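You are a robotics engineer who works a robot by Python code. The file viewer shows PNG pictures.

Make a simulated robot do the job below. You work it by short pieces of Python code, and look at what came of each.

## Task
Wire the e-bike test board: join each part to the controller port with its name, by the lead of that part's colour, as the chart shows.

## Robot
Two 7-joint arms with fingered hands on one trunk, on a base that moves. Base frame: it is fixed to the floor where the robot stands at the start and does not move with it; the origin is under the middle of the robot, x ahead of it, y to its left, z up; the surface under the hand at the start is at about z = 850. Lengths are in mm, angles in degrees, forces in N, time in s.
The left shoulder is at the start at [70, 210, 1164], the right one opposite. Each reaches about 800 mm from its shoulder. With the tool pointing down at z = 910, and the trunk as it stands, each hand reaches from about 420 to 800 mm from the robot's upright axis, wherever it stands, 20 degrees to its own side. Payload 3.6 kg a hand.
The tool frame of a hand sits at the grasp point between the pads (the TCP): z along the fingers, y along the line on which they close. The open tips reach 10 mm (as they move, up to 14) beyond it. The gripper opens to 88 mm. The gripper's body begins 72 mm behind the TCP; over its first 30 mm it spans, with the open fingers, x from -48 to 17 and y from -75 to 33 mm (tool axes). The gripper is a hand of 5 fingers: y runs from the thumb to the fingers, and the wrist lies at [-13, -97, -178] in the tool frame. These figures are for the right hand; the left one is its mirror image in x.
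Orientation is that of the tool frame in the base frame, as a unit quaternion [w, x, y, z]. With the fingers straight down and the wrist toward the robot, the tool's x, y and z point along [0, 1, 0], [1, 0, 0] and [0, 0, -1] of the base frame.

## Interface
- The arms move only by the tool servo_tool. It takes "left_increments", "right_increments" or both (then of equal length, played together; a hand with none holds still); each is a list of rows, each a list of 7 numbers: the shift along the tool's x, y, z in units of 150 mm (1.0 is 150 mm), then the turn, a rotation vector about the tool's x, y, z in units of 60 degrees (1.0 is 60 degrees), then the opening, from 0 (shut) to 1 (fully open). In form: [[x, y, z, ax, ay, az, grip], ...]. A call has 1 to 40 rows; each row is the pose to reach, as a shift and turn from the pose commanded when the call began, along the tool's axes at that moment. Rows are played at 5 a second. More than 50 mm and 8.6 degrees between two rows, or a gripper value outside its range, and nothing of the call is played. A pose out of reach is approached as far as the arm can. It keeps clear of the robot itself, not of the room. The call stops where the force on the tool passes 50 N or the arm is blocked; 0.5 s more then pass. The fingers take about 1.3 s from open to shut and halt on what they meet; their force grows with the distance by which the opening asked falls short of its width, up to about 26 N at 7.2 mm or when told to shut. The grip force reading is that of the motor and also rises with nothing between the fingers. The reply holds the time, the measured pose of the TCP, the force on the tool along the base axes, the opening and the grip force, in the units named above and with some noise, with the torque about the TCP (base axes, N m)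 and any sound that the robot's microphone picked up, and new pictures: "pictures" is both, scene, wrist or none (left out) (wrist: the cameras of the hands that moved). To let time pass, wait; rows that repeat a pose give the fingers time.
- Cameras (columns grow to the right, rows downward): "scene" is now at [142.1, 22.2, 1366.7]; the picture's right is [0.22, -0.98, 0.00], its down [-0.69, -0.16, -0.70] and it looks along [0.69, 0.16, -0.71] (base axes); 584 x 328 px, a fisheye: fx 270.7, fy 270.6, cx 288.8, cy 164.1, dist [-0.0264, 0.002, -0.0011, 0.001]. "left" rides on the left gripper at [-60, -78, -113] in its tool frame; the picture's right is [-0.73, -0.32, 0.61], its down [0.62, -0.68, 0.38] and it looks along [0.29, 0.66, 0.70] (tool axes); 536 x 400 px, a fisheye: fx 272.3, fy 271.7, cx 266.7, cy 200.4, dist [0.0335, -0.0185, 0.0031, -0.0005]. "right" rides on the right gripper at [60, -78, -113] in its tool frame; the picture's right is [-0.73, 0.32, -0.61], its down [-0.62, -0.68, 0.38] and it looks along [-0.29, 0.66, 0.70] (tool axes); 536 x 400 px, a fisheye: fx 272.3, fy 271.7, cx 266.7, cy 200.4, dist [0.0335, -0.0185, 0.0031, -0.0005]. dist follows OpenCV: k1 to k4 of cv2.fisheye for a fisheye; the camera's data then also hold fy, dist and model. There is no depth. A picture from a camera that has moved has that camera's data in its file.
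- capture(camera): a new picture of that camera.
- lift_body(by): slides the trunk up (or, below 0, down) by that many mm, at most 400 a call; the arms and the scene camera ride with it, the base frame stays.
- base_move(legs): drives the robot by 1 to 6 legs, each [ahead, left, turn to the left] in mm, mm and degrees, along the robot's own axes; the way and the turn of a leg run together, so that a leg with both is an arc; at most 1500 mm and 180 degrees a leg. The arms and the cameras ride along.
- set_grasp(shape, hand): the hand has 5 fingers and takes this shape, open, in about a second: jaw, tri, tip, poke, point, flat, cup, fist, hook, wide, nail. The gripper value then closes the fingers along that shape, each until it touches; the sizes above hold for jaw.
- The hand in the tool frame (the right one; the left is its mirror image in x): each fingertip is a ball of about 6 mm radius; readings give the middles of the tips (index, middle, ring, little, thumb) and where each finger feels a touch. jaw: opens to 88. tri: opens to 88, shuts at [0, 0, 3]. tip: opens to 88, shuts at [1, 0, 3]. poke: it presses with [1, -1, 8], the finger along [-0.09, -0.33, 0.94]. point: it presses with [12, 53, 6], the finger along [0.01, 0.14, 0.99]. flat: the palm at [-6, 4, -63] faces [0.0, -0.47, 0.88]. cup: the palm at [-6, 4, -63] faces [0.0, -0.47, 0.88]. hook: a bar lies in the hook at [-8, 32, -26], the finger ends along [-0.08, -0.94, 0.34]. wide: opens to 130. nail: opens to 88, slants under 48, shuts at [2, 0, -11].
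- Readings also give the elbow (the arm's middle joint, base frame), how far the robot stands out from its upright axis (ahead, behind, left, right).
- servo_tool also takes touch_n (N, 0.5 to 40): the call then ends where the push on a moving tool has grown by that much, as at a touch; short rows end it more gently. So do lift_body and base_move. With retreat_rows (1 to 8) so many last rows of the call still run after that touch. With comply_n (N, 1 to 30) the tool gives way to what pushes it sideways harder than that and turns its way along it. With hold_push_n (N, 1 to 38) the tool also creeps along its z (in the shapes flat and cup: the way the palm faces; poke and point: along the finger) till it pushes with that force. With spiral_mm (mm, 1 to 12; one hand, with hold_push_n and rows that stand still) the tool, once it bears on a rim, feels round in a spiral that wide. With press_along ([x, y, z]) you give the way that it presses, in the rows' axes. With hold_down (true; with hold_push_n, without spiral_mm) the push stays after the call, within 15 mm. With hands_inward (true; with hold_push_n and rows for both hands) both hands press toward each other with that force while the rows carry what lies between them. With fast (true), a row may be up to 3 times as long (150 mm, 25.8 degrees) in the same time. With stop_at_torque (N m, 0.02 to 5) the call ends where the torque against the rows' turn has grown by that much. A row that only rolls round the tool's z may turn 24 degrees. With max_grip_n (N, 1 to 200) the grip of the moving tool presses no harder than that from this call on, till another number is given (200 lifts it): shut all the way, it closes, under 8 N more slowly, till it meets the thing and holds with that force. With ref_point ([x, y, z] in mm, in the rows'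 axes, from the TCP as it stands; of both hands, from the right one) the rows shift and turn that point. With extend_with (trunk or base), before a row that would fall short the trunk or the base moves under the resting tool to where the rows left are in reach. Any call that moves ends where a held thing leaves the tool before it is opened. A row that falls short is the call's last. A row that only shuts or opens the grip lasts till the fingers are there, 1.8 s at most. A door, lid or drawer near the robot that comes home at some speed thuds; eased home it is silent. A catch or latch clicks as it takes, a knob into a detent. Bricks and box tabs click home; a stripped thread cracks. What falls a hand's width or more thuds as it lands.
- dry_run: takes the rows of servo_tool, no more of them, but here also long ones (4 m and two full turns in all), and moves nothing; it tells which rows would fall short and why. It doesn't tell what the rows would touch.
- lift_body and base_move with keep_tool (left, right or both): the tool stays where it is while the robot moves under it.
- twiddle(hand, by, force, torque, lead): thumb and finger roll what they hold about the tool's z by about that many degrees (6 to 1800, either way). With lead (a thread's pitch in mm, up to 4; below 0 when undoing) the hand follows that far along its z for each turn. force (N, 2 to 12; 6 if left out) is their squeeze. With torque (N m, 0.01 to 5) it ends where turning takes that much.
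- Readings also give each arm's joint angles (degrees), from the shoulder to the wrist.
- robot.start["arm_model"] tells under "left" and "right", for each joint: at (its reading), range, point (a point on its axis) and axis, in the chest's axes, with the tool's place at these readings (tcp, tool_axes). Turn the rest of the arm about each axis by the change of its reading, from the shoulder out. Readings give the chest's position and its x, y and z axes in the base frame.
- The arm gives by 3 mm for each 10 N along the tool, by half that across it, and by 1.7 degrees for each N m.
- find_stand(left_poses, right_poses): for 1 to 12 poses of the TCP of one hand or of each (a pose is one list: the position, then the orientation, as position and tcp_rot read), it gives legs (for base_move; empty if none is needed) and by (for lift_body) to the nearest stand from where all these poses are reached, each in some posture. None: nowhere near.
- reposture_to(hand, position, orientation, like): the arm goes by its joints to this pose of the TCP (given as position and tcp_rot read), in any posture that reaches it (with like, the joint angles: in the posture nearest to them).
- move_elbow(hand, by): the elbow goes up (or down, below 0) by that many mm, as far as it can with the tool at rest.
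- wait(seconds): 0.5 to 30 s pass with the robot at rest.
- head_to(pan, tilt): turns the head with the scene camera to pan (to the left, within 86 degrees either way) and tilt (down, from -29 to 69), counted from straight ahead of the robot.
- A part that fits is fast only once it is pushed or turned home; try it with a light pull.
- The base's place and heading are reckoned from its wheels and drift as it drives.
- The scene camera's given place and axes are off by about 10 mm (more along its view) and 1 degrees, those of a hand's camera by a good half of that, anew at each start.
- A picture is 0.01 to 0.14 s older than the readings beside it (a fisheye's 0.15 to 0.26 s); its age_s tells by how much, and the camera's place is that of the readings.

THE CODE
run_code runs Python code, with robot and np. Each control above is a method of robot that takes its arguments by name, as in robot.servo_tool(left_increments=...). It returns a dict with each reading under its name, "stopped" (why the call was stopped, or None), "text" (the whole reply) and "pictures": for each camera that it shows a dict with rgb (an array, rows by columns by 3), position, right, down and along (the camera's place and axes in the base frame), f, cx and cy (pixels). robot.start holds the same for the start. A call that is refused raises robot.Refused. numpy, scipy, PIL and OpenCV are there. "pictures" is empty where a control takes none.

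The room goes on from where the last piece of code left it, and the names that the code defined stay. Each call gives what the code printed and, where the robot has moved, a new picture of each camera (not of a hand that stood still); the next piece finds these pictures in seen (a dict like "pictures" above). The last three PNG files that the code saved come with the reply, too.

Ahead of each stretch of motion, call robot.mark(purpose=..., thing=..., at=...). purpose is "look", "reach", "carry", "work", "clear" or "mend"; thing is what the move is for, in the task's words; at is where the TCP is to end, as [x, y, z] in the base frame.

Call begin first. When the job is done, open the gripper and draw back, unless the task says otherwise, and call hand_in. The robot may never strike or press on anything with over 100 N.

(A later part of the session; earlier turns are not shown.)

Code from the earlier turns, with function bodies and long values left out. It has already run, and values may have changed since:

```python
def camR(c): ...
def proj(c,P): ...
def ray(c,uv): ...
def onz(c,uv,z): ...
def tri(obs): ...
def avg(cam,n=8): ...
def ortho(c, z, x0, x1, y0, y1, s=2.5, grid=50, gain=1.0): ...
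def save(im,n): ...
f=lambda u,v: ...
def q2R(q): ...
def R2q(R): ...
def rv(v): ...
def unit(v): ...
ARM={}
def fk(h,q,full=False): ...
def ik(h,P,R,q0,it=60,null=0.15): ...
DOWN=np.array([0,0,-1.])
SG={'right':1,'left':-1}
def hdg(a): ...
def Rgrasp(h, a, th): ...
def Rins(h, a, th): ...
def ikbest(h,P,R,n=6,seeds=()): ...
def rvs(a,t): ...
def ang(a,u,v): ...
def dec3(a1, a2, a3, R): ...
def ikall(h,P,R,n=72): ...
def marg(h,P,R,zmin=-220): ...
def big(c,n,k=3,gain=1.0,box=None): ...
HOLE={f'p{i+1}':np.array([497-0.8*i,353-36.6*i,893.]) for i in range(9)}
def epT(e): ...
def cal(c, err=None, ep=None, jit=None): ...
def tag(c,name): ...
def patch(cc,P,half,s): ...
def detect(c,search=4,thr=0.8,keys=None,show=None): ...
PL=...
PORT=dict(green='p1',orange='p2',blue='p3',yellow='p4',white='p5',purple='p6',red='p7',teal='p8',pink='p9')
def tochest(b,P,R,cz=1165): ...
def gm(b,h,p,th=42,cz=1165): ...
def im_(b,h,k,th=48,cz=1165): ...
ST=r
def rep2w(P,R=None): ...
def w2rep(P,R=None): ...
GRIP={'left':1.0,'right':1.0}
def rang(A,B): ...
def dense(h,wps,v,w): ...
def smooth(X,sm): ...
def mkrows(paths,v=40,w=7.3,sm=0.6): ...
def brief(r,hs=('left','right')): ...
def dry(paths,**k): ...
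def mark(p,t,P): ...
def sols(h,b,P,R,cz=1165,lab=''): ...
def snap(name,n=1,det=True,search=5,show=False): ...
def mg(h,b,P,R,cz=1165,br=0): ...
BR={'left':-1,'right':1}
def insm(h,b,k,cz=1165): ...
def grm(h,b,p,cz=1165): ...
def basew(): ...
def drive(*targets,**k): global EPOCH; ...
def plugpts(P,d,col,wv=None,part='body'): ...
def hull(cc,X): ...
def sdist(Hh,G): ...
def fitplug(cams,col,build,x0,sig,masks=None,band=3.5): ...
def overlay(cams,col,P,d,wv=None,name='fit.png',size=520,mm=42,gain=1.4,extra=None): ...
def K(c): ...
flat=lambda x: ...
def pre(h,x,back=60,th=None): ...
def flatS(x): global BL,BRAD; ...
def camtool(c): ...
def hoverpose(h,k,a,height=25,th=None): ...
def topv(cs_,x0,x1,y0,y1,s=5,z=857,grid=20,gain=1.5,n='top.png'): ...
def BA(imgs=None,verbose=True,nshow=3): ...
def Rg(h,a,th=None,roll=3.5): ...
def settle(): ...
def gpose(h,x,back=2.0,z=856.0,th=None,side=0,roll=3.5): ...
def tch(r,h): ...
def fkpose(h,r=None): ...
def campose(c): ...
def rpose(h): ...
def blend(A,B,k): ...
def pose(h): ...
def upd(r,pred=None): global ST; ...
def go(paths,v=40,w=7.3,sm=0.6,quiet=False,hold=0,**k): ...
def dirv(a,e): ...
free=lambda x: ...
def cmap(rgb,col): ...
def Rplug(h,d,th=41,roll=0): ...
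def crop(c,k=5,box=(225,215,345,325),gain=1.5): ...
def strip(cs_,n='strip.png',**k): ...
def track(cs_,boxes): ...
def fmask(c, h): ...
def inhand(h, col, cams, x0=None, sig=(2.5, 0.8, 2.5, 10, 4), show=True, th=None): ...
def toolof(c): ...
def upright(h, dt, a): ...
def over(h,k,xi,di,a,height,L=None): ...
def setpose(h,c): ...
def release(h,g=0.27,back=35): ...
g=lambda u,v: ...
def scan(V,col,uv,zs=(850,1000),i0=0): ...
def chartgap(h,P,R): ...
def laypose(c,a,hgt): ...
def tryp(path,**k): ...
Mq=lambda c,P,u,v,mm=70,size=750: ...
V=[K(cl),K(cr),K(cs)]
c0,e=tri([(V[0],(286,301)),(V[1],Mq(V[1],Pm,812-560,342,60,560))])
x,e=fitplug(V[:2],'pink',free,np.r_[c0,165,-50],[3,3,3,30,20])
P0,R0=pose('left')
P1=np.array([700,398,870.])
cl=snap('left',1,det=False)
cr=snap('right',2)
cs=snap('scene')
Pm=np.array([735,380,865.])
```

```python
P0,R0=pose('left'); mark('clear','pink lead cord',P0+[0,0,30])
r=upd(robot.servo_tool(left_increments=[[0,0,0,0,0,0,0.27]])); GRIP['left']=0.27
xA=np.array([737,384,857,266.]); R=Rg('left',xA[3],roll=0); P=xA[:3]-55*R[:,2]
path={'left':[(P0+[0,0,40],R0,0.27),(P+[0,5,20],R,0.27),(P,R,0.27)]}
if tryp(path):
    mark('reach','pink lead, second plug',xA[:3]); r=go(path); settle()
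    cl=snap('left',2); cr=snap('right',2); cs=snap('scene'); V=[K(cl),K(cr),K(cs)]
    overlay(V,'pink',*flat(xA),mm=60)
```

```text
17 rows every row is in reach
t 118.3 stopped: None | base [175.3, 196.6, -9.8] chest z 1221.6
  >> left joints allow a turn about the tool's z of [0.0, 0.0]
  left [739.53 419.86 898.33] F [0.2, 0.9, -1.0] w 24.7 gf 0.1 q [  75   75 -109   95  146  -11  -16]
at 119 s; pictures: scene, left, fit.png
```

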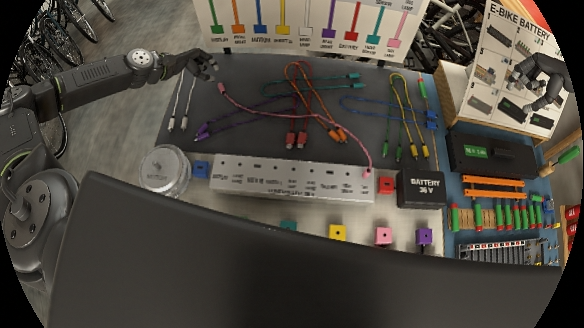

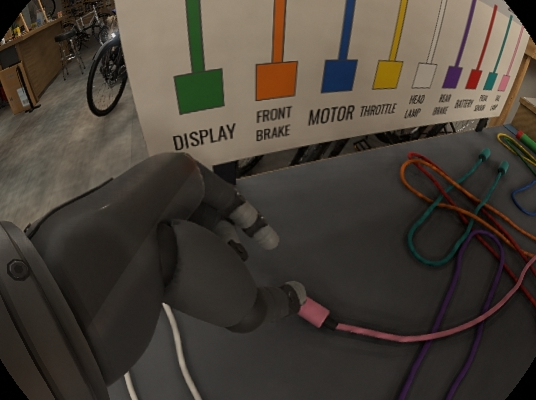

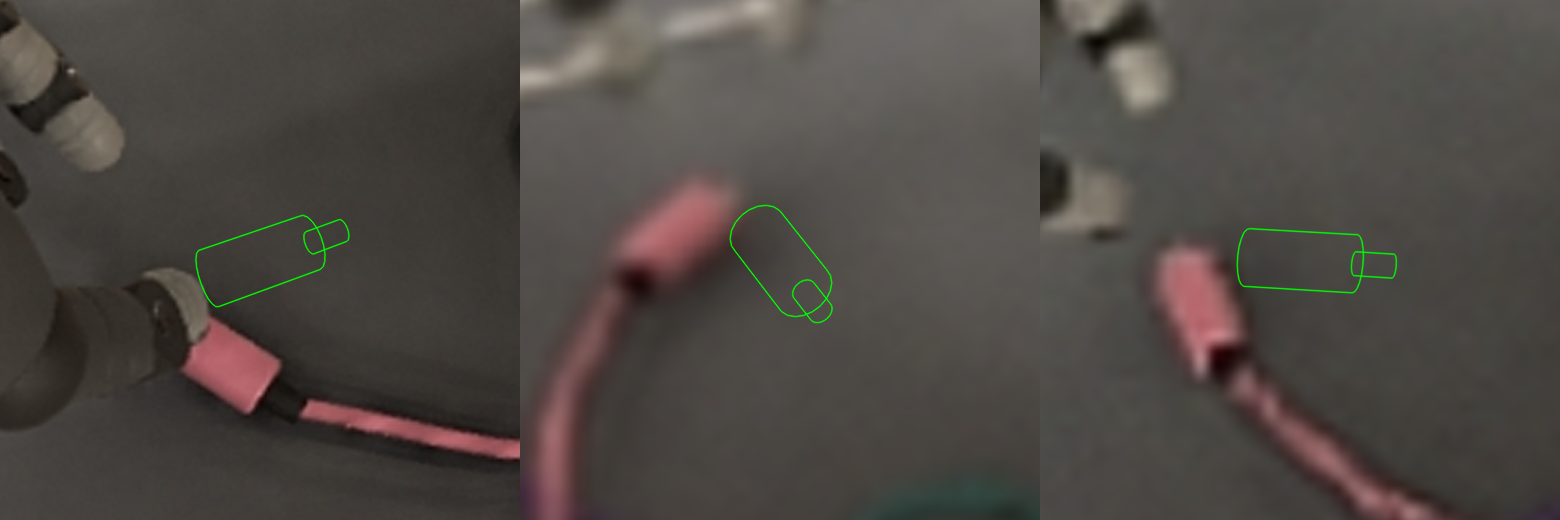

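```python
xA,e=fitplug(V,'pink',flat,np.array([728,408,856.8,17.]),[5,5,1,15],masks=[fmask(cl,'left'),None,None]); print(xA,e)
overlay(V,'pink',*flat(xA),mm=40)
for th in (41,33):
    out=[]
    for x_ in (0,60,120,180):
        for y_ in (-50,50,130,200):
            for ps in (-20,-10,0,15,30):
                b=(x_,y_,ps)
                for h in ('left','right'):
                    m=mg(h,b,xA[:3],Rgrasp(h,xA[3],th),1225,BR[h])
                    if m>4: out.append((int(m),h,b,int(insm(h,b,'pink',1225)[0])))
    out.sort(reverse=True); print(th,out[:6]); print('    nearest',sorted(out,key=lambda o:np.hypot(o[2][0]-179,o[2][1]-200)+3*abs(o[2][2]+10))[:5])
```

```text
[721.26 403.95 856.79  24.97] 0.2981269336562445
41 [(28, 'left', (0, -50, -20), 16), (26, 'left', (60, -50, -20), 13), (23, 'left', (60, -50, -10), 19), (23, 'left', (0, 50, -20), 25), (22, 'left', (120, -50, -20), 11), (21, 'left', (60, -50, 0), 25)]
    nearest [(4, 'left', (60, 130, -10), 32), (5, 'left', (60, 130, -20), 28), (5, 'left', (120, 50, -20), 18), (4, 'left', (120, 50, 0), 25), (13, 'left', (60, 50, -10), 27)]
33 [(28, 'left', (60, -50, -20), 13), (25, 'left', (0, 50, -20), 25), (24, 'left', (120, -50, -20), 11), (22, 'left', (60, -50, -10), 19), (20, 'left', (180, -50, -20), 8), (20, 'left', (60, -50, 0), 25)]
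    nearest [(10, 'left', (60, 50, -10), 27), (8, 'left', (0, 200, -20), 38), (16, 'left', (60, 50, -20), 22), (5, 'left', (60, 50, 0), 29), (17, 'left', (0, 130, -20), 31)]
at 119 s; pictures: fit.png
```

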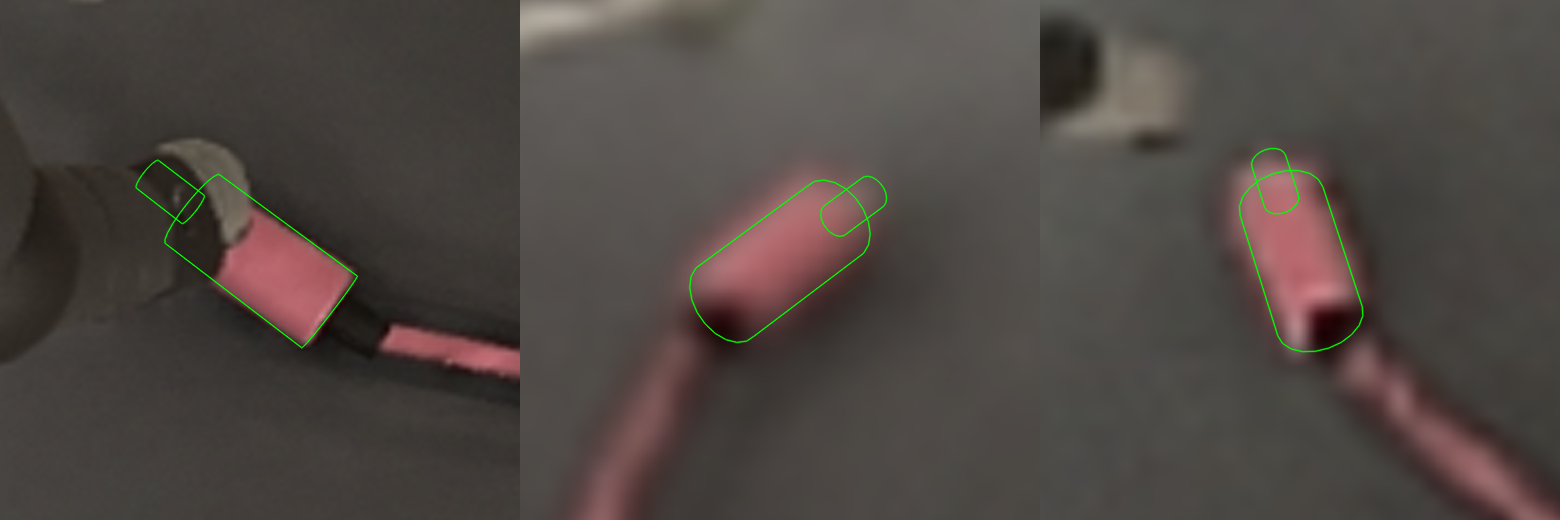

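```python
xA5,e=fitplug(V,'pink',free,np.r_[xA,0],[5,5,4,15,15],masks=[fmask(cl,'left'),None,None]); print(xA5,e)
overlay(V,'pink',*free(xA5),mm=40)
for b in ((60,0,-15),(90,0,-20),(90,-40,-20),(120,-40,-20),(60,50,-20)):
    print(b,{k:(int(min(grm('left',b,p,1225) for p in PL[k])),int(insm('left',b,PORT[k],1225)[0]),int(insm('left',b,k,1225)[0])) for k in ('orange','teal','yellow','blue','green','red')})
    sols('left',b,xA[:3],Rgrasp('left',xA5[3],41),1225,'   grasp')
    m,a=insm('left',b,'pink',1225); sols('left',b,HOLE['pink']+[0,0,18],Rins('left',a,49),1225,'   ins %d'%a)
```

```text
[721.4  404.01 856.74  24.21  -2.02] 0.2980103596478204
(60, 0, -15) {'orange': (17, 2, 2), 'teal': (52, 24, 9), 'yellow': (10, 1, 8), 'blue': (47, 19, 23), 'green': (-99, 0, 16), 'red': (-17, 5, 6)}
   grasp | m 20 q [ 36  -1  45  67 112  60 -66] E [ 266  224 -235] | m 20 q [ 36  -1  45  67 -68 -60 114] E [ 266  224 -235]
   ins -90 | m 23 q [ 48  63 -81 120 -59  57  29] E [ 191  470 -105] | m 21 q [  48   63  -81  120  121  -57 -151] E [ 191  470 -105]
(90, 0, -20) {'orange': (22, 13, 7), 'teal': (56, 12, 13), 'yellow': (19, 10, 3), 'blue': (42, 15, 27), 'green': (4, 8, 18), 'red': (-3, -99, -97)}
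   grasp | m 19 q [ 82  -3 127  81  -1   9 -23] E [370 215 -60] | m 19 q [ 31  -4  54  81 -65 -59 105] E [ 241  213 -254]
   ins -105 | m 21 q [  65   65 -103  123  -54   57   19] E [207 474 -70] | m 16 q [  45   65  -80  123  119  -65 -155] E [ 182  475 -105]
(90, -40, -20) {'orange': (18, 8, 5), 'teal': (56, 10, 19), 'yellow': (18, 12, 6), 'blue': (45, 21, 25), 'green': (4, 3, 15), 'red': (-7, 2, -99)}
   grasp | m 23 q [ 32   0  58  78 118  55 -79] E [ 246  236 -249] | m 23 q [ 32   0  58  78 -62 -55 101] E [ 246  236 -249]
   ins -90 | m 14 q [  4  75 -41 129 -64  60  26] E [ 97 499 -97] | m 14 q [   4   75  -41  129  116  -60 -154] E [ 97 499 -97]
(120, -40, -20) {'orange': (21, 10, 9), 'teal': (49, 12, 18), 'yellow': (24, 17, 7), 'blue': (39, 18, 24), 'green': (10, 4, 17), 'red': (-1, -99, -99)}
   grasp | m 21 q [ 25  -1  54  86 124  59 -80] E [ 216  229 -269] | m 21 q [ 25  -1  54  86 -56 -59 100] E [ 216  229 -269]
   ins -105 | m 14 q [ 38  74 -78 129 -62  63  21] E [143 495 -84] | m 13 q [  24   72  -62  129  115  -67 -157] E [ 129  493 -101]
(60, 50, -20) {'orange': (22, 7, 6), 'teal': (56, 27, 10), 'yellow': (13, 9, 13), 'blue': (45, 12, 31), 'green': (-7, 9, 19), 'red': (-5, 2, 7)}
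   grasp | m 17 q [ 34  -5  49  74 109  62 -67] E [ 258  204 -242] | m 17 q [ 34  -5  49  74 -71 -62 113] E [ 258  204 -242]
   ins -90 | m 22 q [ 50  61 -85 122 -61  49  35] E [ 202  464 -107] | m 22 q [  50   61  -85  122  119  -49 -145] E [ 202  464 -107]
at 119 s; pictures: fit.png
```

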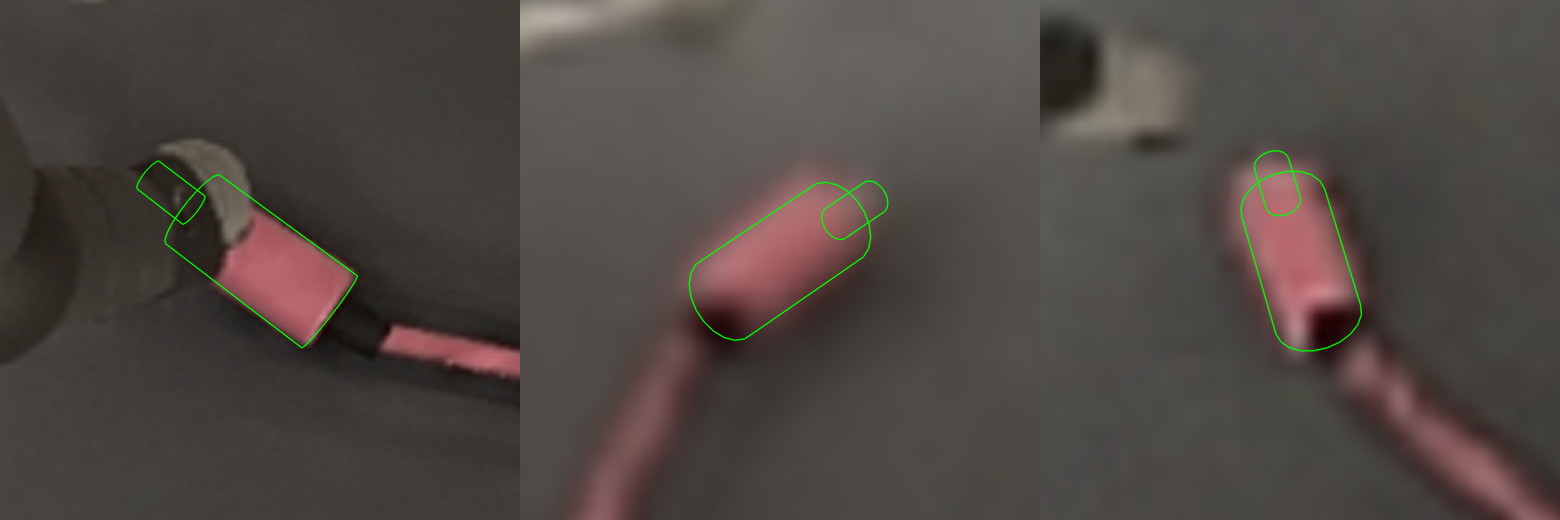

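```python
tail=xA[:3]-19*hdg(xA[3]); R=Rg('left',285,th=35,roll=22); it=np.array([0,18.5,3.2])
def idx(a,z=859.3,rad=30): return np.r_[(tail+rad*hdg(a))[:2],z]-R@it
print(idx(55)+R@[0,-19,3], idx(55)+R@[38,20,-40], idx(55)+R@[20,35,-30])
Rf=Rg('left',295,roll=1)
path={'left':[(idx(62,875),R,0.27),(idx(60),R,0.27)]}
path2={'left':[(idx(a),R,0.27) for a in (40,20,0,-20,-42)]}
if tryp({'left':path['left']+path2['left']},v=15):
    mark('mend','pink lead, swing the second plug to point right',idx(-42))
    r=go(path,v=15,quiet=True); r=go(path2,v=7,sm=0.5,touch_n=4); settle()
    cl=snap('left',1,det=False); cr=snap('right',2); cs=snap('scene'); V=[K(cl),K(cr),K(cs)]
    overlay(V,None,np.r_[tail[:2],857],None,mm=60,extra=[tail])
```

```text
[687.69 411.63 873.5 ] [713.03 476.18 871.34] [732.54 460.21 867.7 ]
12 rows every row is in reach
t 123.9 stopped: None | base [175.3, 196.6, -9.8] chest z 1219.4
  >> left joints allow a turn about the tool's z of [10.0, -110.0]
  left [709.82 373.84 869.09] F [-0.1, 0.1, -0.6] w 24.7 gf 0.1 q [  88   68 -123  105   65  -24   95]
at 125 s; pictures: scene, left, fit.png
```

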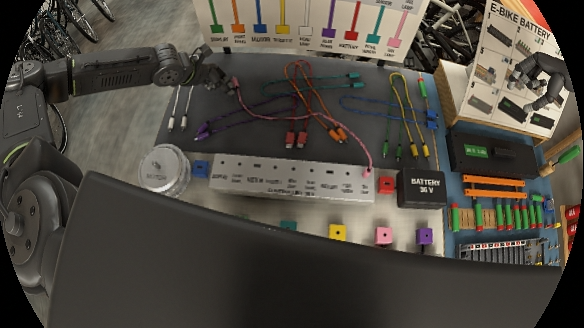

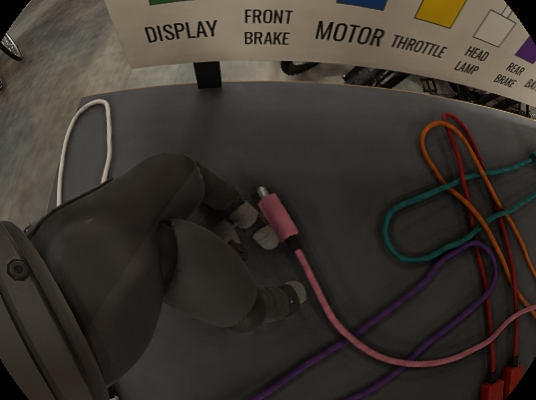

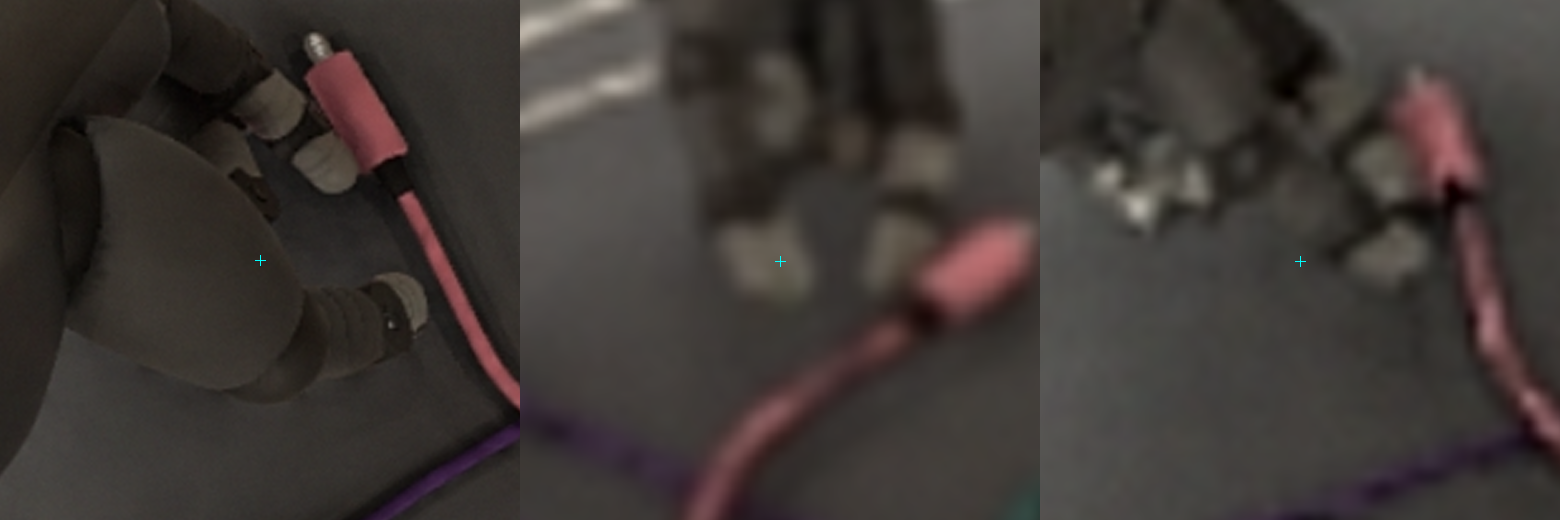

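```python
c0,e=tri([(V[0],(277,216)),(V[2],Mq(V[2],np.r_[tail[:2],857],1438-1040,130,60,520))]); print(c0,e)
xA,e=fitplug(V,'pink',free,np.r_[c0,20,0],[5,5,4,15,10]); print(xA,e)
overlay(V,'pink',*free(xA),mm=40)
b=basew()
for th in (41,46):
    sols('left',b,xA[:3],Rins('left',xA[3],th),1220,'grasp %d'%th)
for a in (180,200,220,240,260,280): sols('left',b,HOLE['pink']+[0,0,18],Rgrasp('left',a,45),1220,'ins %d'%a)
```

```text
[739.11 370.42 860.13] [2.826053869075766, 0.6596166305008253]
[738.87 370.95 855.91  25.37  -4.51] 0.1271743129740867
grasp 41 | m 10 q [   0   23   -4  110 -154   54  122] E [  97  326 -283] | m 33 q [ 38  63 -70 110  10 -36  10] E [ 178  468 -124]
grasp 46 | m 6 q [  -3   18   -1  111 -157   51  115] E [  84  301 -293] | m 32 q [ 35  62 -68 111   0 -38  14] E [ 173  466 -132]
ins 180 | m 19 q [  89    3 -128  106  -12   13  138] E [375 203 -25] | m 38 q [ 60  15 -97 106  97 -39   8] E [ 328  262 -155]
ins 200 | m 26 q [  65   20 -107  118 -126   24 -118] E [ 334  286 -134] | m 26 q [  65   20 -107  118   54  -24   62] E [ 334  286 -134]
ins 220 | m 9 q [  32   24  -84  127 -154   48 -109] E [ 226  309 -244] | m 17 q [  60   21 -110  127   10  -40  109] E [ 321  294 -154]
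ins 240 | m -7 q [  78    2 -131  132  171   68  -20] E [365 200 -81] | m 12 q [  55   17 -113  132   -8  -64  130] E [ 309  272 -180]
ins 260 | m 4 q [ -42   -6  -50  131  159   48 -138] E [-120  153 -237] | m 13 q [-42  -6 -50 131 -21 -48  42] E [-120  153 -237]
ins 280 | m 17 q [-42  -5 -60 125 121  49 -97] E [-123  157 -235] | m 17 q [-42  -5 -60 125 -59 -49  83] E [-123  157 -235]
at 125 s; pictures: fit.png
```

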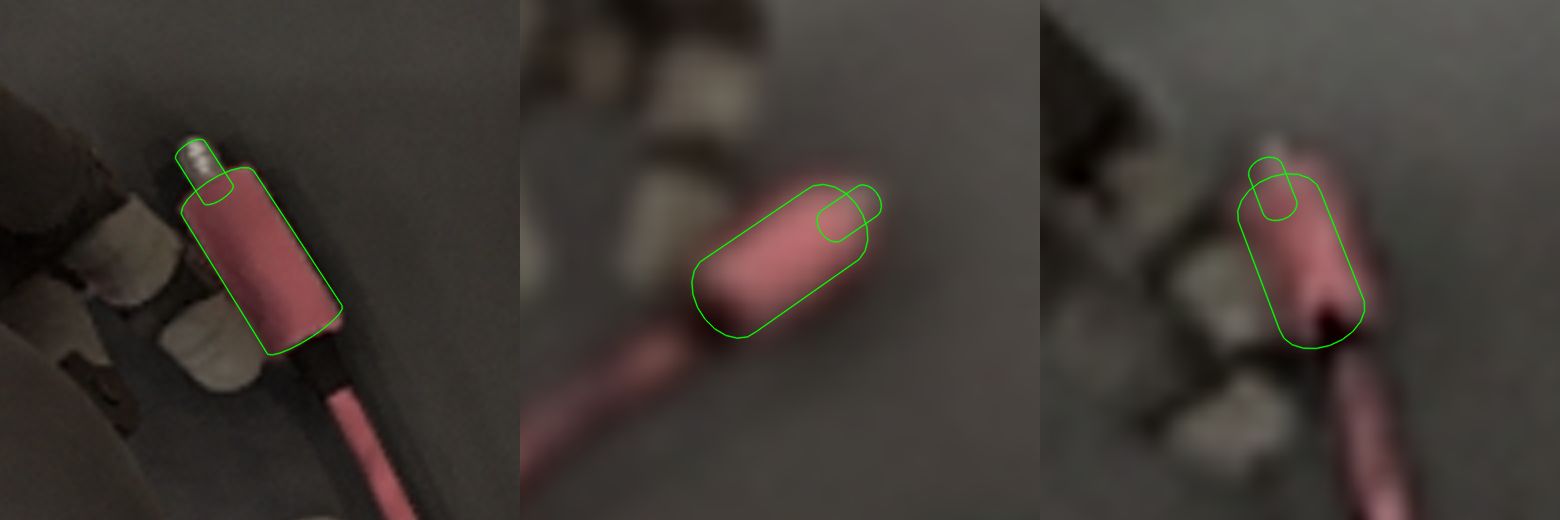

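```python
print(SG)
cs=snap('scene',4,det=False); cl=snap('left',3,det=False); cr=snap('right',3,det=False)
big(cs,'s.png',3,1.3); big(cl,'l.png',2,1.3); big(cr,'r.png',2,1.3)
```

```text
{'right': 1, 'left': -1}
at 125 s; pictures: s.png, l.png, r.png
```

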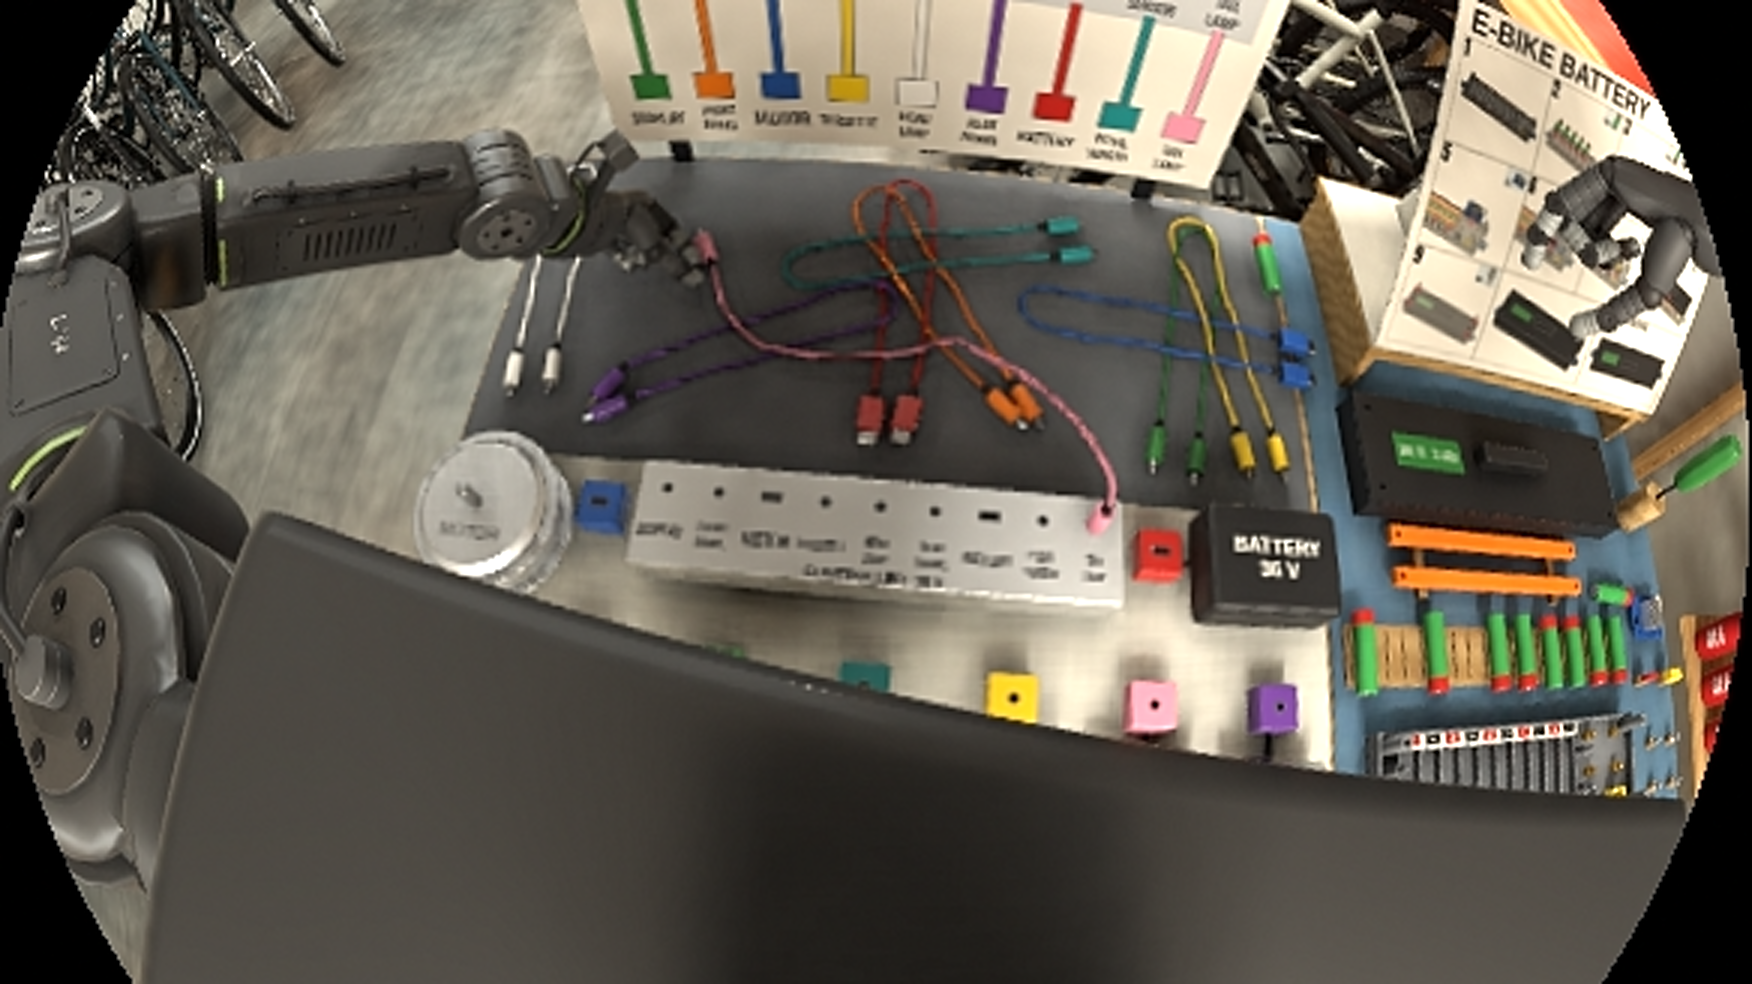

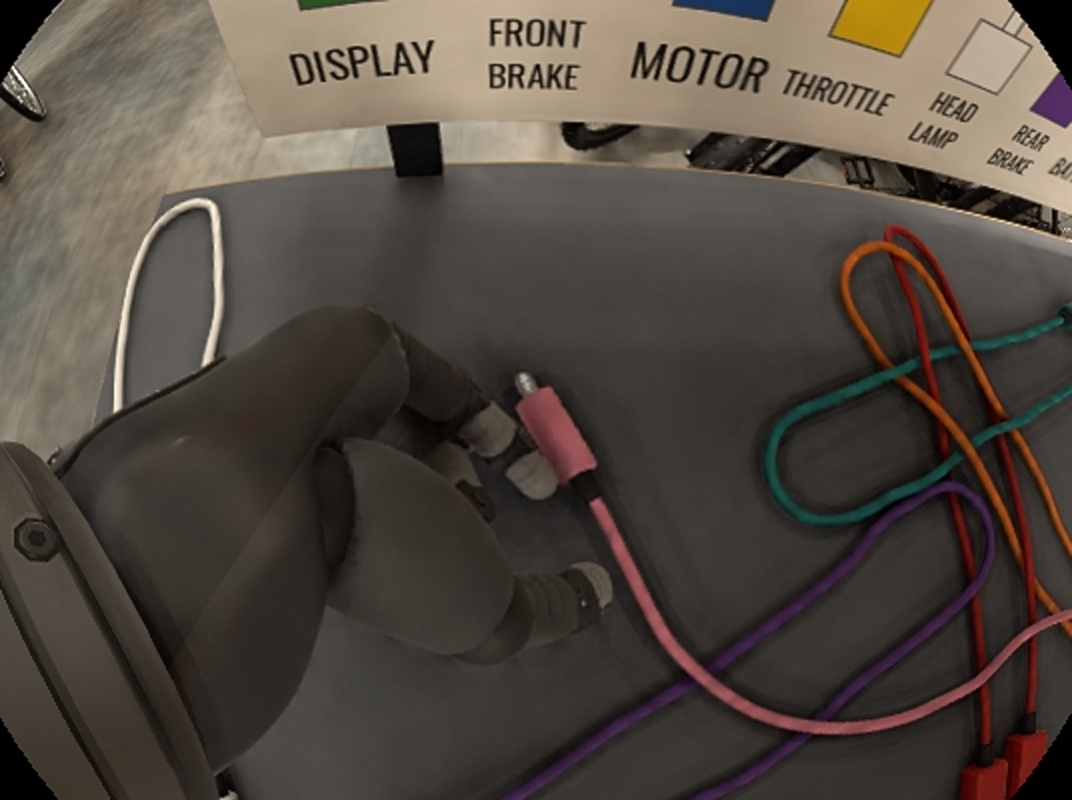

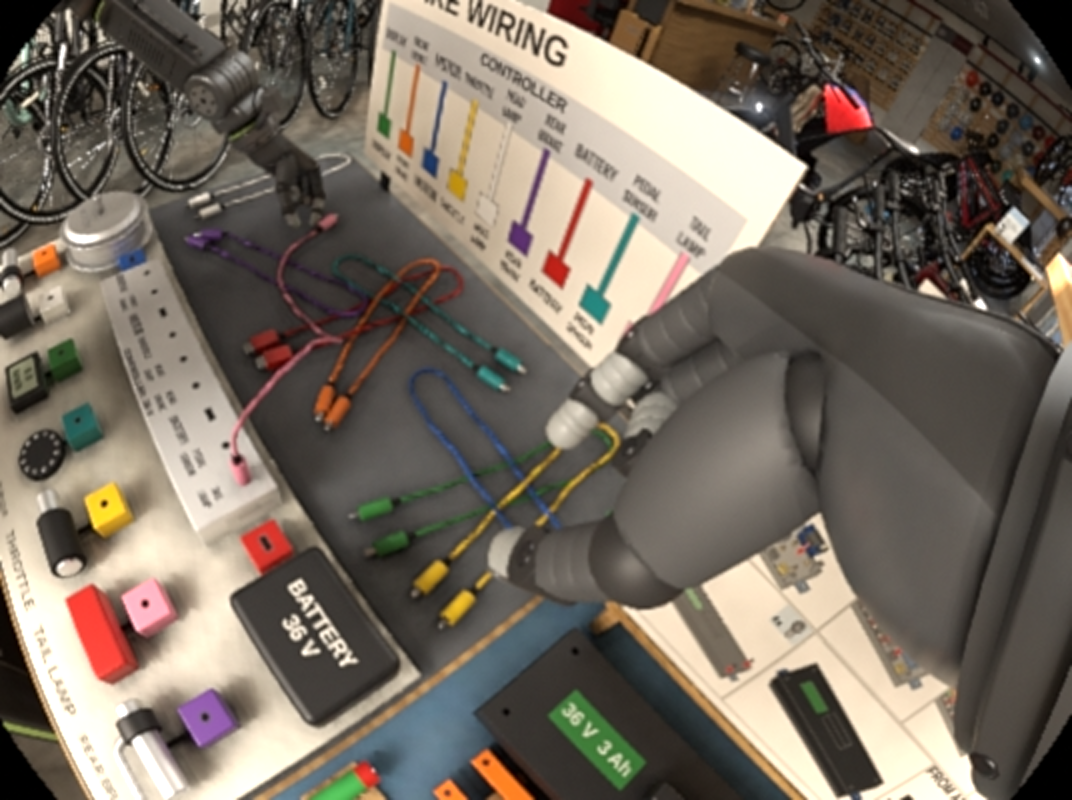

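```python
h='left'
x,e=fitplug([K(cl),K(cs),K(cr)],'pink',flat,np.array([738.9,371,856.5,25.]),(4,4,0.3,15)); print(x,e)
r=cl['reading']; print(ST['left_fingertips'])
def RA(h,a,th=45,roll=0):
    R=Rins(h,a,th); return rv(np.cross(R[:,1],DOWN)*np.radians(roll))@R
def gposeA(h,x,back=2.0,z=857.0,th=45,side=0,roll=0):
    R=RA(h,x[3],th,roll); c=np.array([x[0],x[1],z])-back*hdg(x[3])+side*R[:,1]; return c-R@np.array([SG[h]*1.7,-0.85,3.0]),R
P0,R0=pose(h); Pg,Rg_=gposeA(h,x,z=858)
Ph=Pg-Rg_[:,2]*45
W1=(P0+[-6,4,22],blend((P0,R0),(Ph,Rg_),0.08)[1],0.27)
path={h:[W1,(Ph,Rg_,0.27)]}
print(P0,Ph,rang(R0,Rg_)); tryp(path)
rows,ab=mkrows(path); 
for P,R in ab[h]: print(np.round(P),round(chartgap(h,P,R)),np.round(P+R@[-60,-78,-113]),np.round(P+R@ARM[h]['wt']))
pk=x
```

```text
[738.56 370.97 856.52  26.35] 0.12942379583645972
[[0.1, 17.4, 3.1], [7.1, -3.2, -39.6], [20.7, -5.8, -46.9], [29.9, -7.1, -52.6], [0.4, -19.1, 2.9]]
[709.48 374.11 869.39] [707.8  354.79 893.14] 119.5407335982403
19 rows every row is in reach
[709. 374. 870.] 168 [ 681.  382. 1017.] [ 643.  472. 1035.]
[707. 376. 879.] 172 [ 674.  379. 1025.] [ 640.  470. 1046.]
[704. 377. 889.] 177 [ 664.  373. 1033.] [ 636.  465. 1059.]
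[704. 376. 892.] 180 [ 654.  365. 1032.] [ 632.  457. 1063.]
[704. 375. 892.] 183 [ 645.  357. 1028.] [ 629.  448. 1065.]
[704. 373. 892.] 187 [ 636.  351. 1023.] [ 625.  440. 1066.]
[705. 371. 892.] 192 [ 626.  346. 1017.] [ 620.  431. 1066.]
[705. 370. 892.] 196 [ 617.  342. 1010.] [ 615.  424. 1066.]
[705. 368. 892.] 202 [ 608.  339. 1003.] [ 610.  417. 1064.]
[706. 367. 892.] 207 [600. 338. 994.] [ 604.  410. 1062.]
[706. 365. 892.] 213 [592. 339. 986.] [ 598.  405. 1059.]
[706. 364. 892.] 219 [585. 340. 977.] [ 592.  400. 1056.]
[706. 362. 893.] 225 [578. 343. 968.] [ 585.  396. 1052.]
[707. 360. 893.] 231 [573. 347. 959.] [ 579.  393. 1047.]
[707. 359. 893.] 236 [569. 353. 951.] [ 573.  391. 1042.]
[707. 357. 893.] 241 [566. 359. 942.] [ 568.  390. 1037.]
[708. 356. 893.] 246 [564. 366. 935.] [ 563.  390. 1031.]
[708. 355. 893.] 248 [564. 370. 931.] [ 560.  390. 1028.]
[708. 355. 893.] 249 [564. 370. 931.] [ 560.  390. 1028.]
at 125 s; pictures: scene
```

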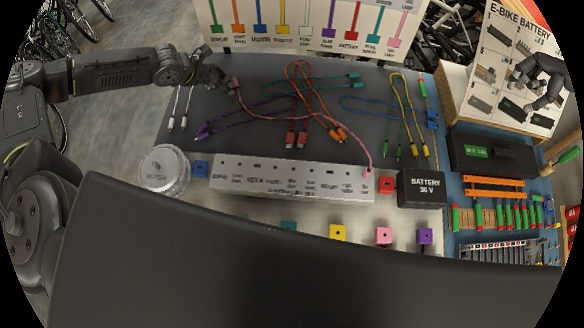

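```python
mark('reach','pink lead, second plug',Pg)
r=go(path); settle()
cl=snap('left',2); cs=snap('scene',3); cr=snap('right',3); BA(verbose=False)
x,e=fitplug([K(cl),K(cs),K(cr)],'pink',flat,pk,(4,4,0.3,15),masks=[fmask(cl,h),None,None]); print(x,e)
P,d,wv=flat(x); Pt,Rt=toolof(cl)
overlay([K(cl),K(cs),K(cr)],'pink',P,d,mm=60,extra=[Pt+Rt@np.array(ST['left_fingertips'][i]) for i in (0,4)])
```

```text
t 128.6 stopped: None | base [175.3, 196.6, -9.8] chest z 1222.0
  >> left joints allow a turn about the tool's z of [160.0, -50.0]
  left [707.93 354.81 893.43] F [0.1, 0.3, -0.2] w 24.7 gf 0.1 q [  84   63 -124  123   -6  -48   44]
[740.18 371.19 856.56  23.99] 0.24040137434787748
at 129 s; pictures: scene, left, fit.png
```

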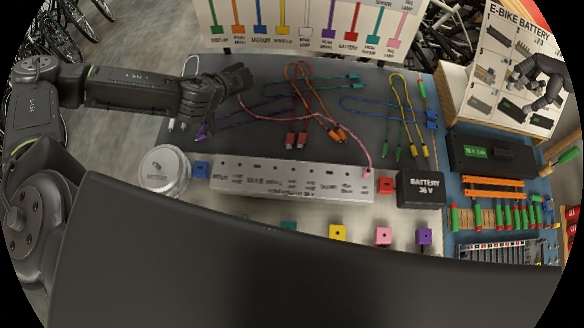

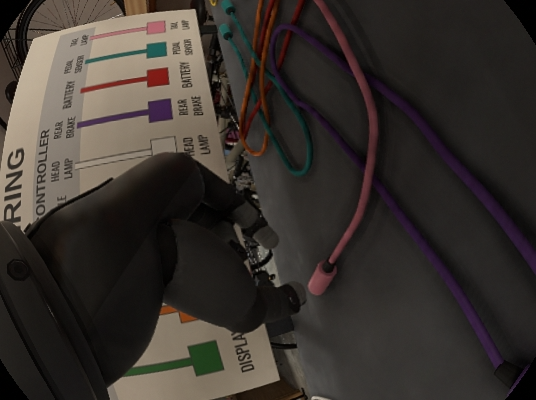

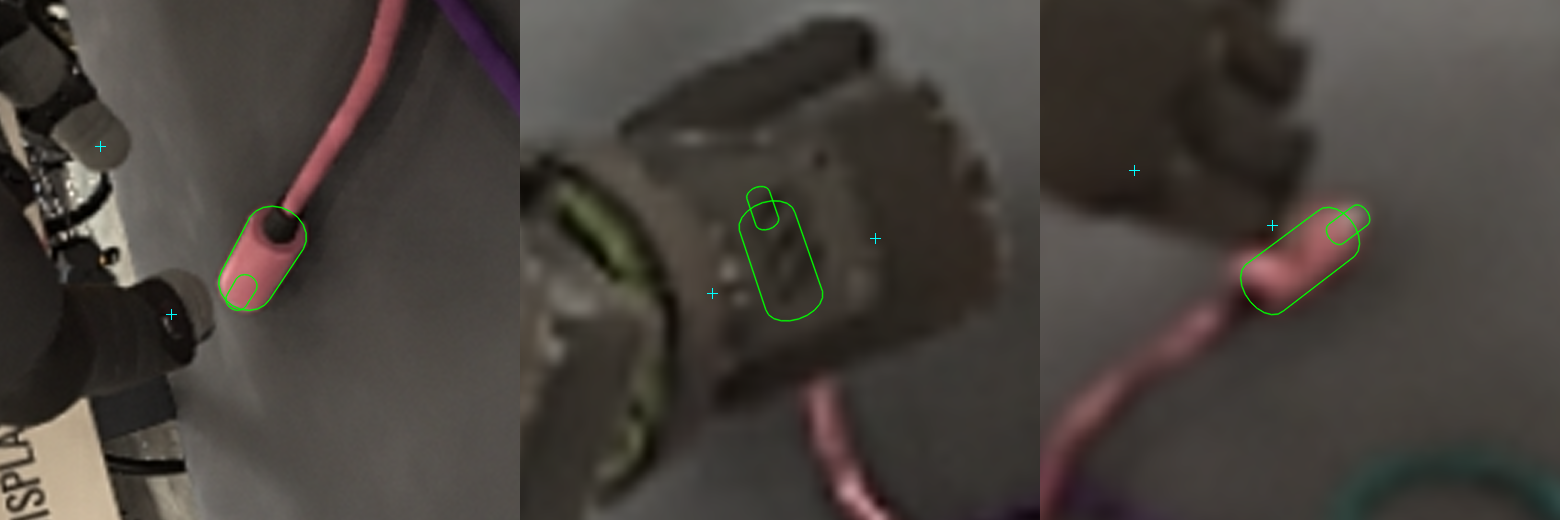

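```python
x,e=fitplug([K(cl)],'pink',flat,pk,(2,2,0.3,4),masks=[fmask(cl,h)]); print(x,e)
setpose(h,cl)
Pg,Rg_=gposeA(h,x,back=1.5,z=857.3); print(Pg,pose(h)[0])
r=go({h:[(Pg-Rg_[:,2]*10,Rg_,0.245),(Pg,Rg_,0.24)]},v=14,touch_n=2.5); tch(r,h); settle()
cl=snap('left',2); cr=snap('right',3)
Pt,Rt=toolof(cl); print(Pt,ST['left_force'])
P,d,wv=flat(x)
overlay([K(cl),K(cr)],'pink',P,d,mm=45,extra=[Pt+Rt@np.array(ST['left_fingertips'][i]) for i in (0,4)])
```

```text
[740.73 371.25 856.37  24.09] 0.18186138611353383
[738.87 369.49 860.62] [707.1  354.89 894.57]
t 131.7 stopped: None | base [175.3, 196.6, -9.8] chest z 1222.0
  >> left_touch [None, None, None, None, [-3.0, -19.8, 9.8]]
  >> left joints allow a turn about the tool's z of [30.0, -60.0]
  left [739.51 369.37 860.41] F [1.1, 0.5, 0.3] w 22.1 gf 0.1 q [  80   61 -123  112  -12  -39   47]
   w 22.1 gf 0.1 tips [-0.2, 17.3, 4.2] [-1.1, -16.7, 3.3] touch [None, None, None, None, [-3.0, -19.8, 9.8]]
[739.24 370.79 860.52] [-0.4, -0.2, 1.1]
at 132 s; pictures: scene, left, fit.png
```

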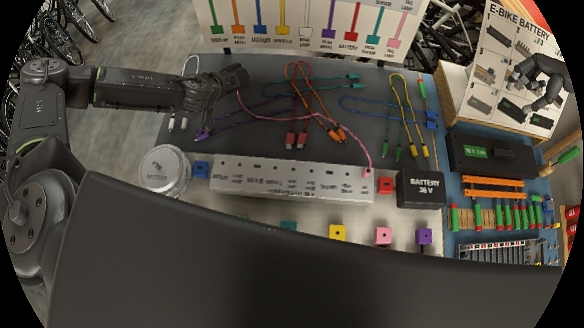

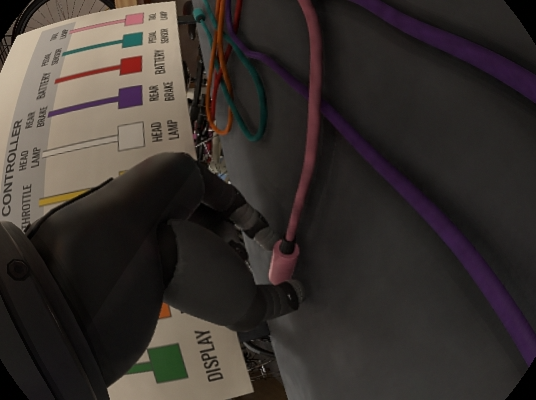

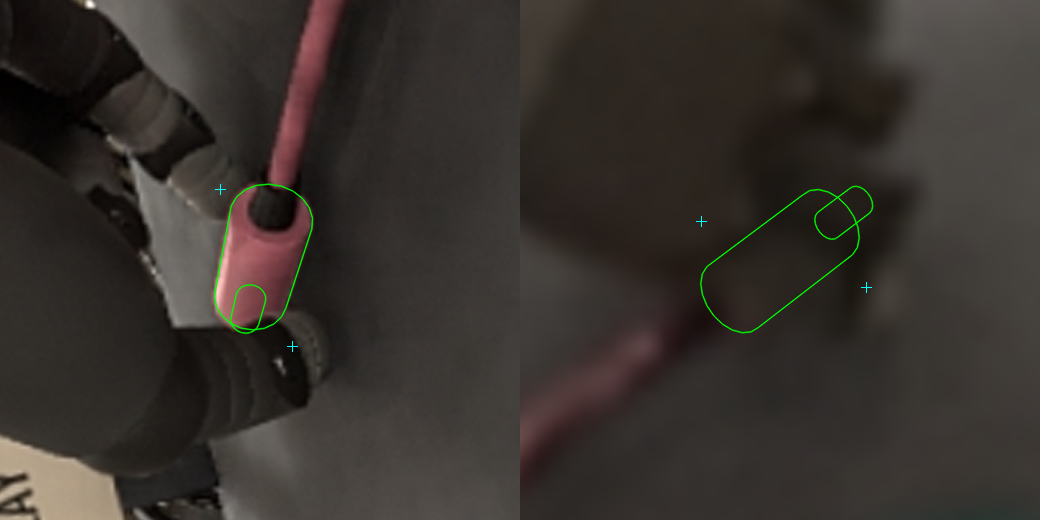

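```python
def close(h,n=14,rows=2):
    r=upd(robot.servo_tool(**{h+'_increments':[[0,0,0,0,0,0,0]]*rows},max_grip_n=n)); GRIP[h]=0; tch(r,h); print('   F',r[h+'_force'],r['stopped']); return r
r=close(h); r=settle(); tch(r,h)
cl=snap('left',2,det=False)
xi,di,B,e=inhand(h,'pink',[cl],x0=[-1.5,-0.85,4.6,135,0],sig=(1.5,0.1,1.5,3,0.3)); print(xi,di,B[0],e)
```

```text
w 9.0 gf 13.8 tips [-1.1, 9.9, 2.3] [-0.1, -9.1, 2.3] touch [[-1.5, 7.4, 2.8], None, None, None, [-0.4, -6.3, 2.2]]
   F [0.3, -0.4, -0.2] None
   w 9.0 gf 14.3 tips [-1.1, 9.9, 2.3] [-0.1, -9.1, 2.3] touch [[-1.1, 6.7, 2.8], None, None, None, [0.4, -5.7, 1.8]]
[ -3.18   0.12   0.58 132.65  -0.2 ] [ 0.68 -0.    0.74] [737.07 369.09 857.64] 0.2668730873096445
at 135 s; pictures: scene, left, fit.png
```

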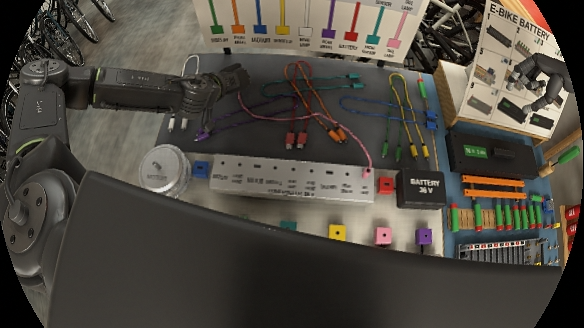

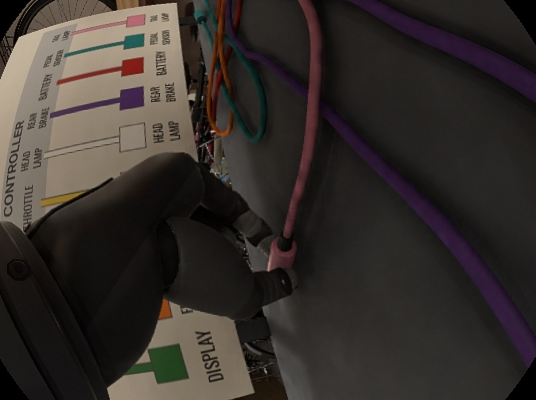

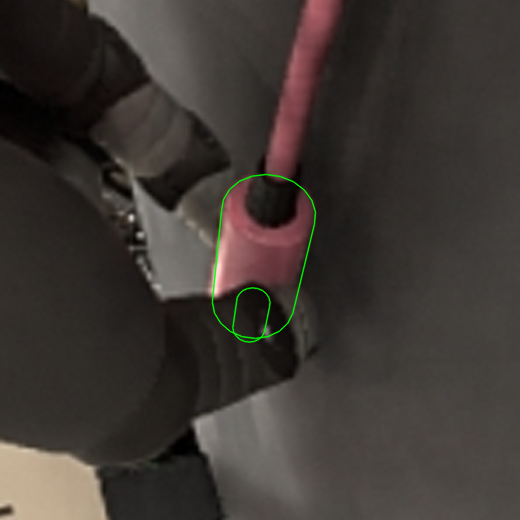

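```python
xi=np.array([-1.5,0.3,2.5,134,0.]); di=np.array([-np.cos(np.radians(xi[3])),0,np.sin(np.radians(xi[3]))])
P0,R0=pose(h); Pe,Re=over(h,'pink',xi,di,190,20); print(Pe, rang(R0,Re))
def via(P,k): return (np.array(P,float),blend((P0,R0),(Pe,Re),k)[1],0)
path={h:[via(P0+[-4,-6,18],0.0),via([705,250,950],0.25),via([640,90,1000],0.55),via([500,35,1000],0.85),via([385,22,960],1),(Pe,Re,0)]}
tryp(path,v=30,w=5.5)
rows,ab=mkrows(path,v=30,w=5.5)
for P,R in ab[h][::2]: print(np.round(P),round(chartgap(h,P,R)),np.round(P+R@[-60,-78,-113]),np.round(P+R@ARM[h]['wt']), mg(h,basew(),P,R,1222,-1))
```

```text
[371.65  20.99 927.25] 89.90021142329913
24 rows every row is in reach
[740. 368. 862.] 214 [597. 390. 899.] [594. 410. 996.] 32.70768541190952
[730. 340. 892.] 214 [590. 364. 940.] [ 595.  386. 1036.] 27.46934998284283
[716. 290. 925.] 204 [586. 320. 993.] [ 607.  346. 1086.] 25.515281880553346
[700. 239. 953.] 192 [ 584.  275. 1040.] [ 620.  305. 1127.] 27.041525471912507
[678. 184. 971.] 186 [ 577.  227. 1072.] [ 627.  260. 1151.] 30.50892745849643
[656. 129. 988.] 179 [ 572.  179. 1102.] [ 634.  215. 1170.] 35.97369940671507
[ 623.   85. 1000.] 180 [ 560.  142. 1123.] [ 632.  179. 1179.] 37.49019065152709
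[ 567.   61. 1000.] 201 [ 528.  127. 1129.] [ 610.  165. 1169.] 37.38555668325637
[510.  40. 999.] 225 [ 496.  113. 1129.] [ 585.  151. 1152.] 35.05182378375889
[453.  30. 984.] 260 [ 456.  108. 1111.] [ 548.  145. 1121.] 30.9058602226051
[397.  23. 962.] 299 [ 415.  105. 1086.] [ 507.  141. 1085.] 27.820519991763092
[372.  21. 929.] 318 [ 394.  104. 1052.] [ 486.  139. 1048.] 28.89122517409902
at 135 s; pictures: scene
```

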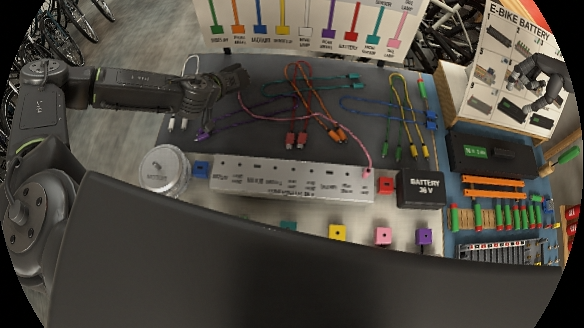

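```python
for a in (180,190,200,210,220,230,240,250,270):
    Pe,Re=over(h,'pink',xi,di,a,-9)
    print(a, round(mg(h,basew(),Pe,Re,1222,-1)), 'p9 top in tool',np.round(Re.T@(HOLE['p9']+[0,0,34]-Pe)), 'wrist',np.round(Pe+Re@ARM[h]['wt']))
```

```text
180 38 p9 top in tool [  61.  -42. -104.] wrist [ 504.  117. 1017.]
190 33 p9 top in tool [  65.  -21. -108.] wrist [ 485.  139. 1017.]
200 27 p9 top in tool [  66.    1. -109.] wrist [ 463.  158. 1017.]
210 22 p9 top in tool [  65.   23. -108.] wrist [ 438.  172. 1017.]
220 18 p9 top in tool [  60.   44. -103.] wrist [ 410.  182. 1017.]
230 -97 p9 top in tool [ 54.  64. -97.] wrist [ 381.  186. 1017.]
240 -97 p9 top in tool [ 45.  82. -88.] wrist [ 352.  186. 1017.]
250 -97 p9 top in tool [ 33.  97. -77.] wrist [ 324.  181. 1017.]
270 -97 p9 top in tool [  6. 119. -51.] wrist [ 272.  156. 1017.]
at 135 s; pictures: none, as the robot has not moved
```

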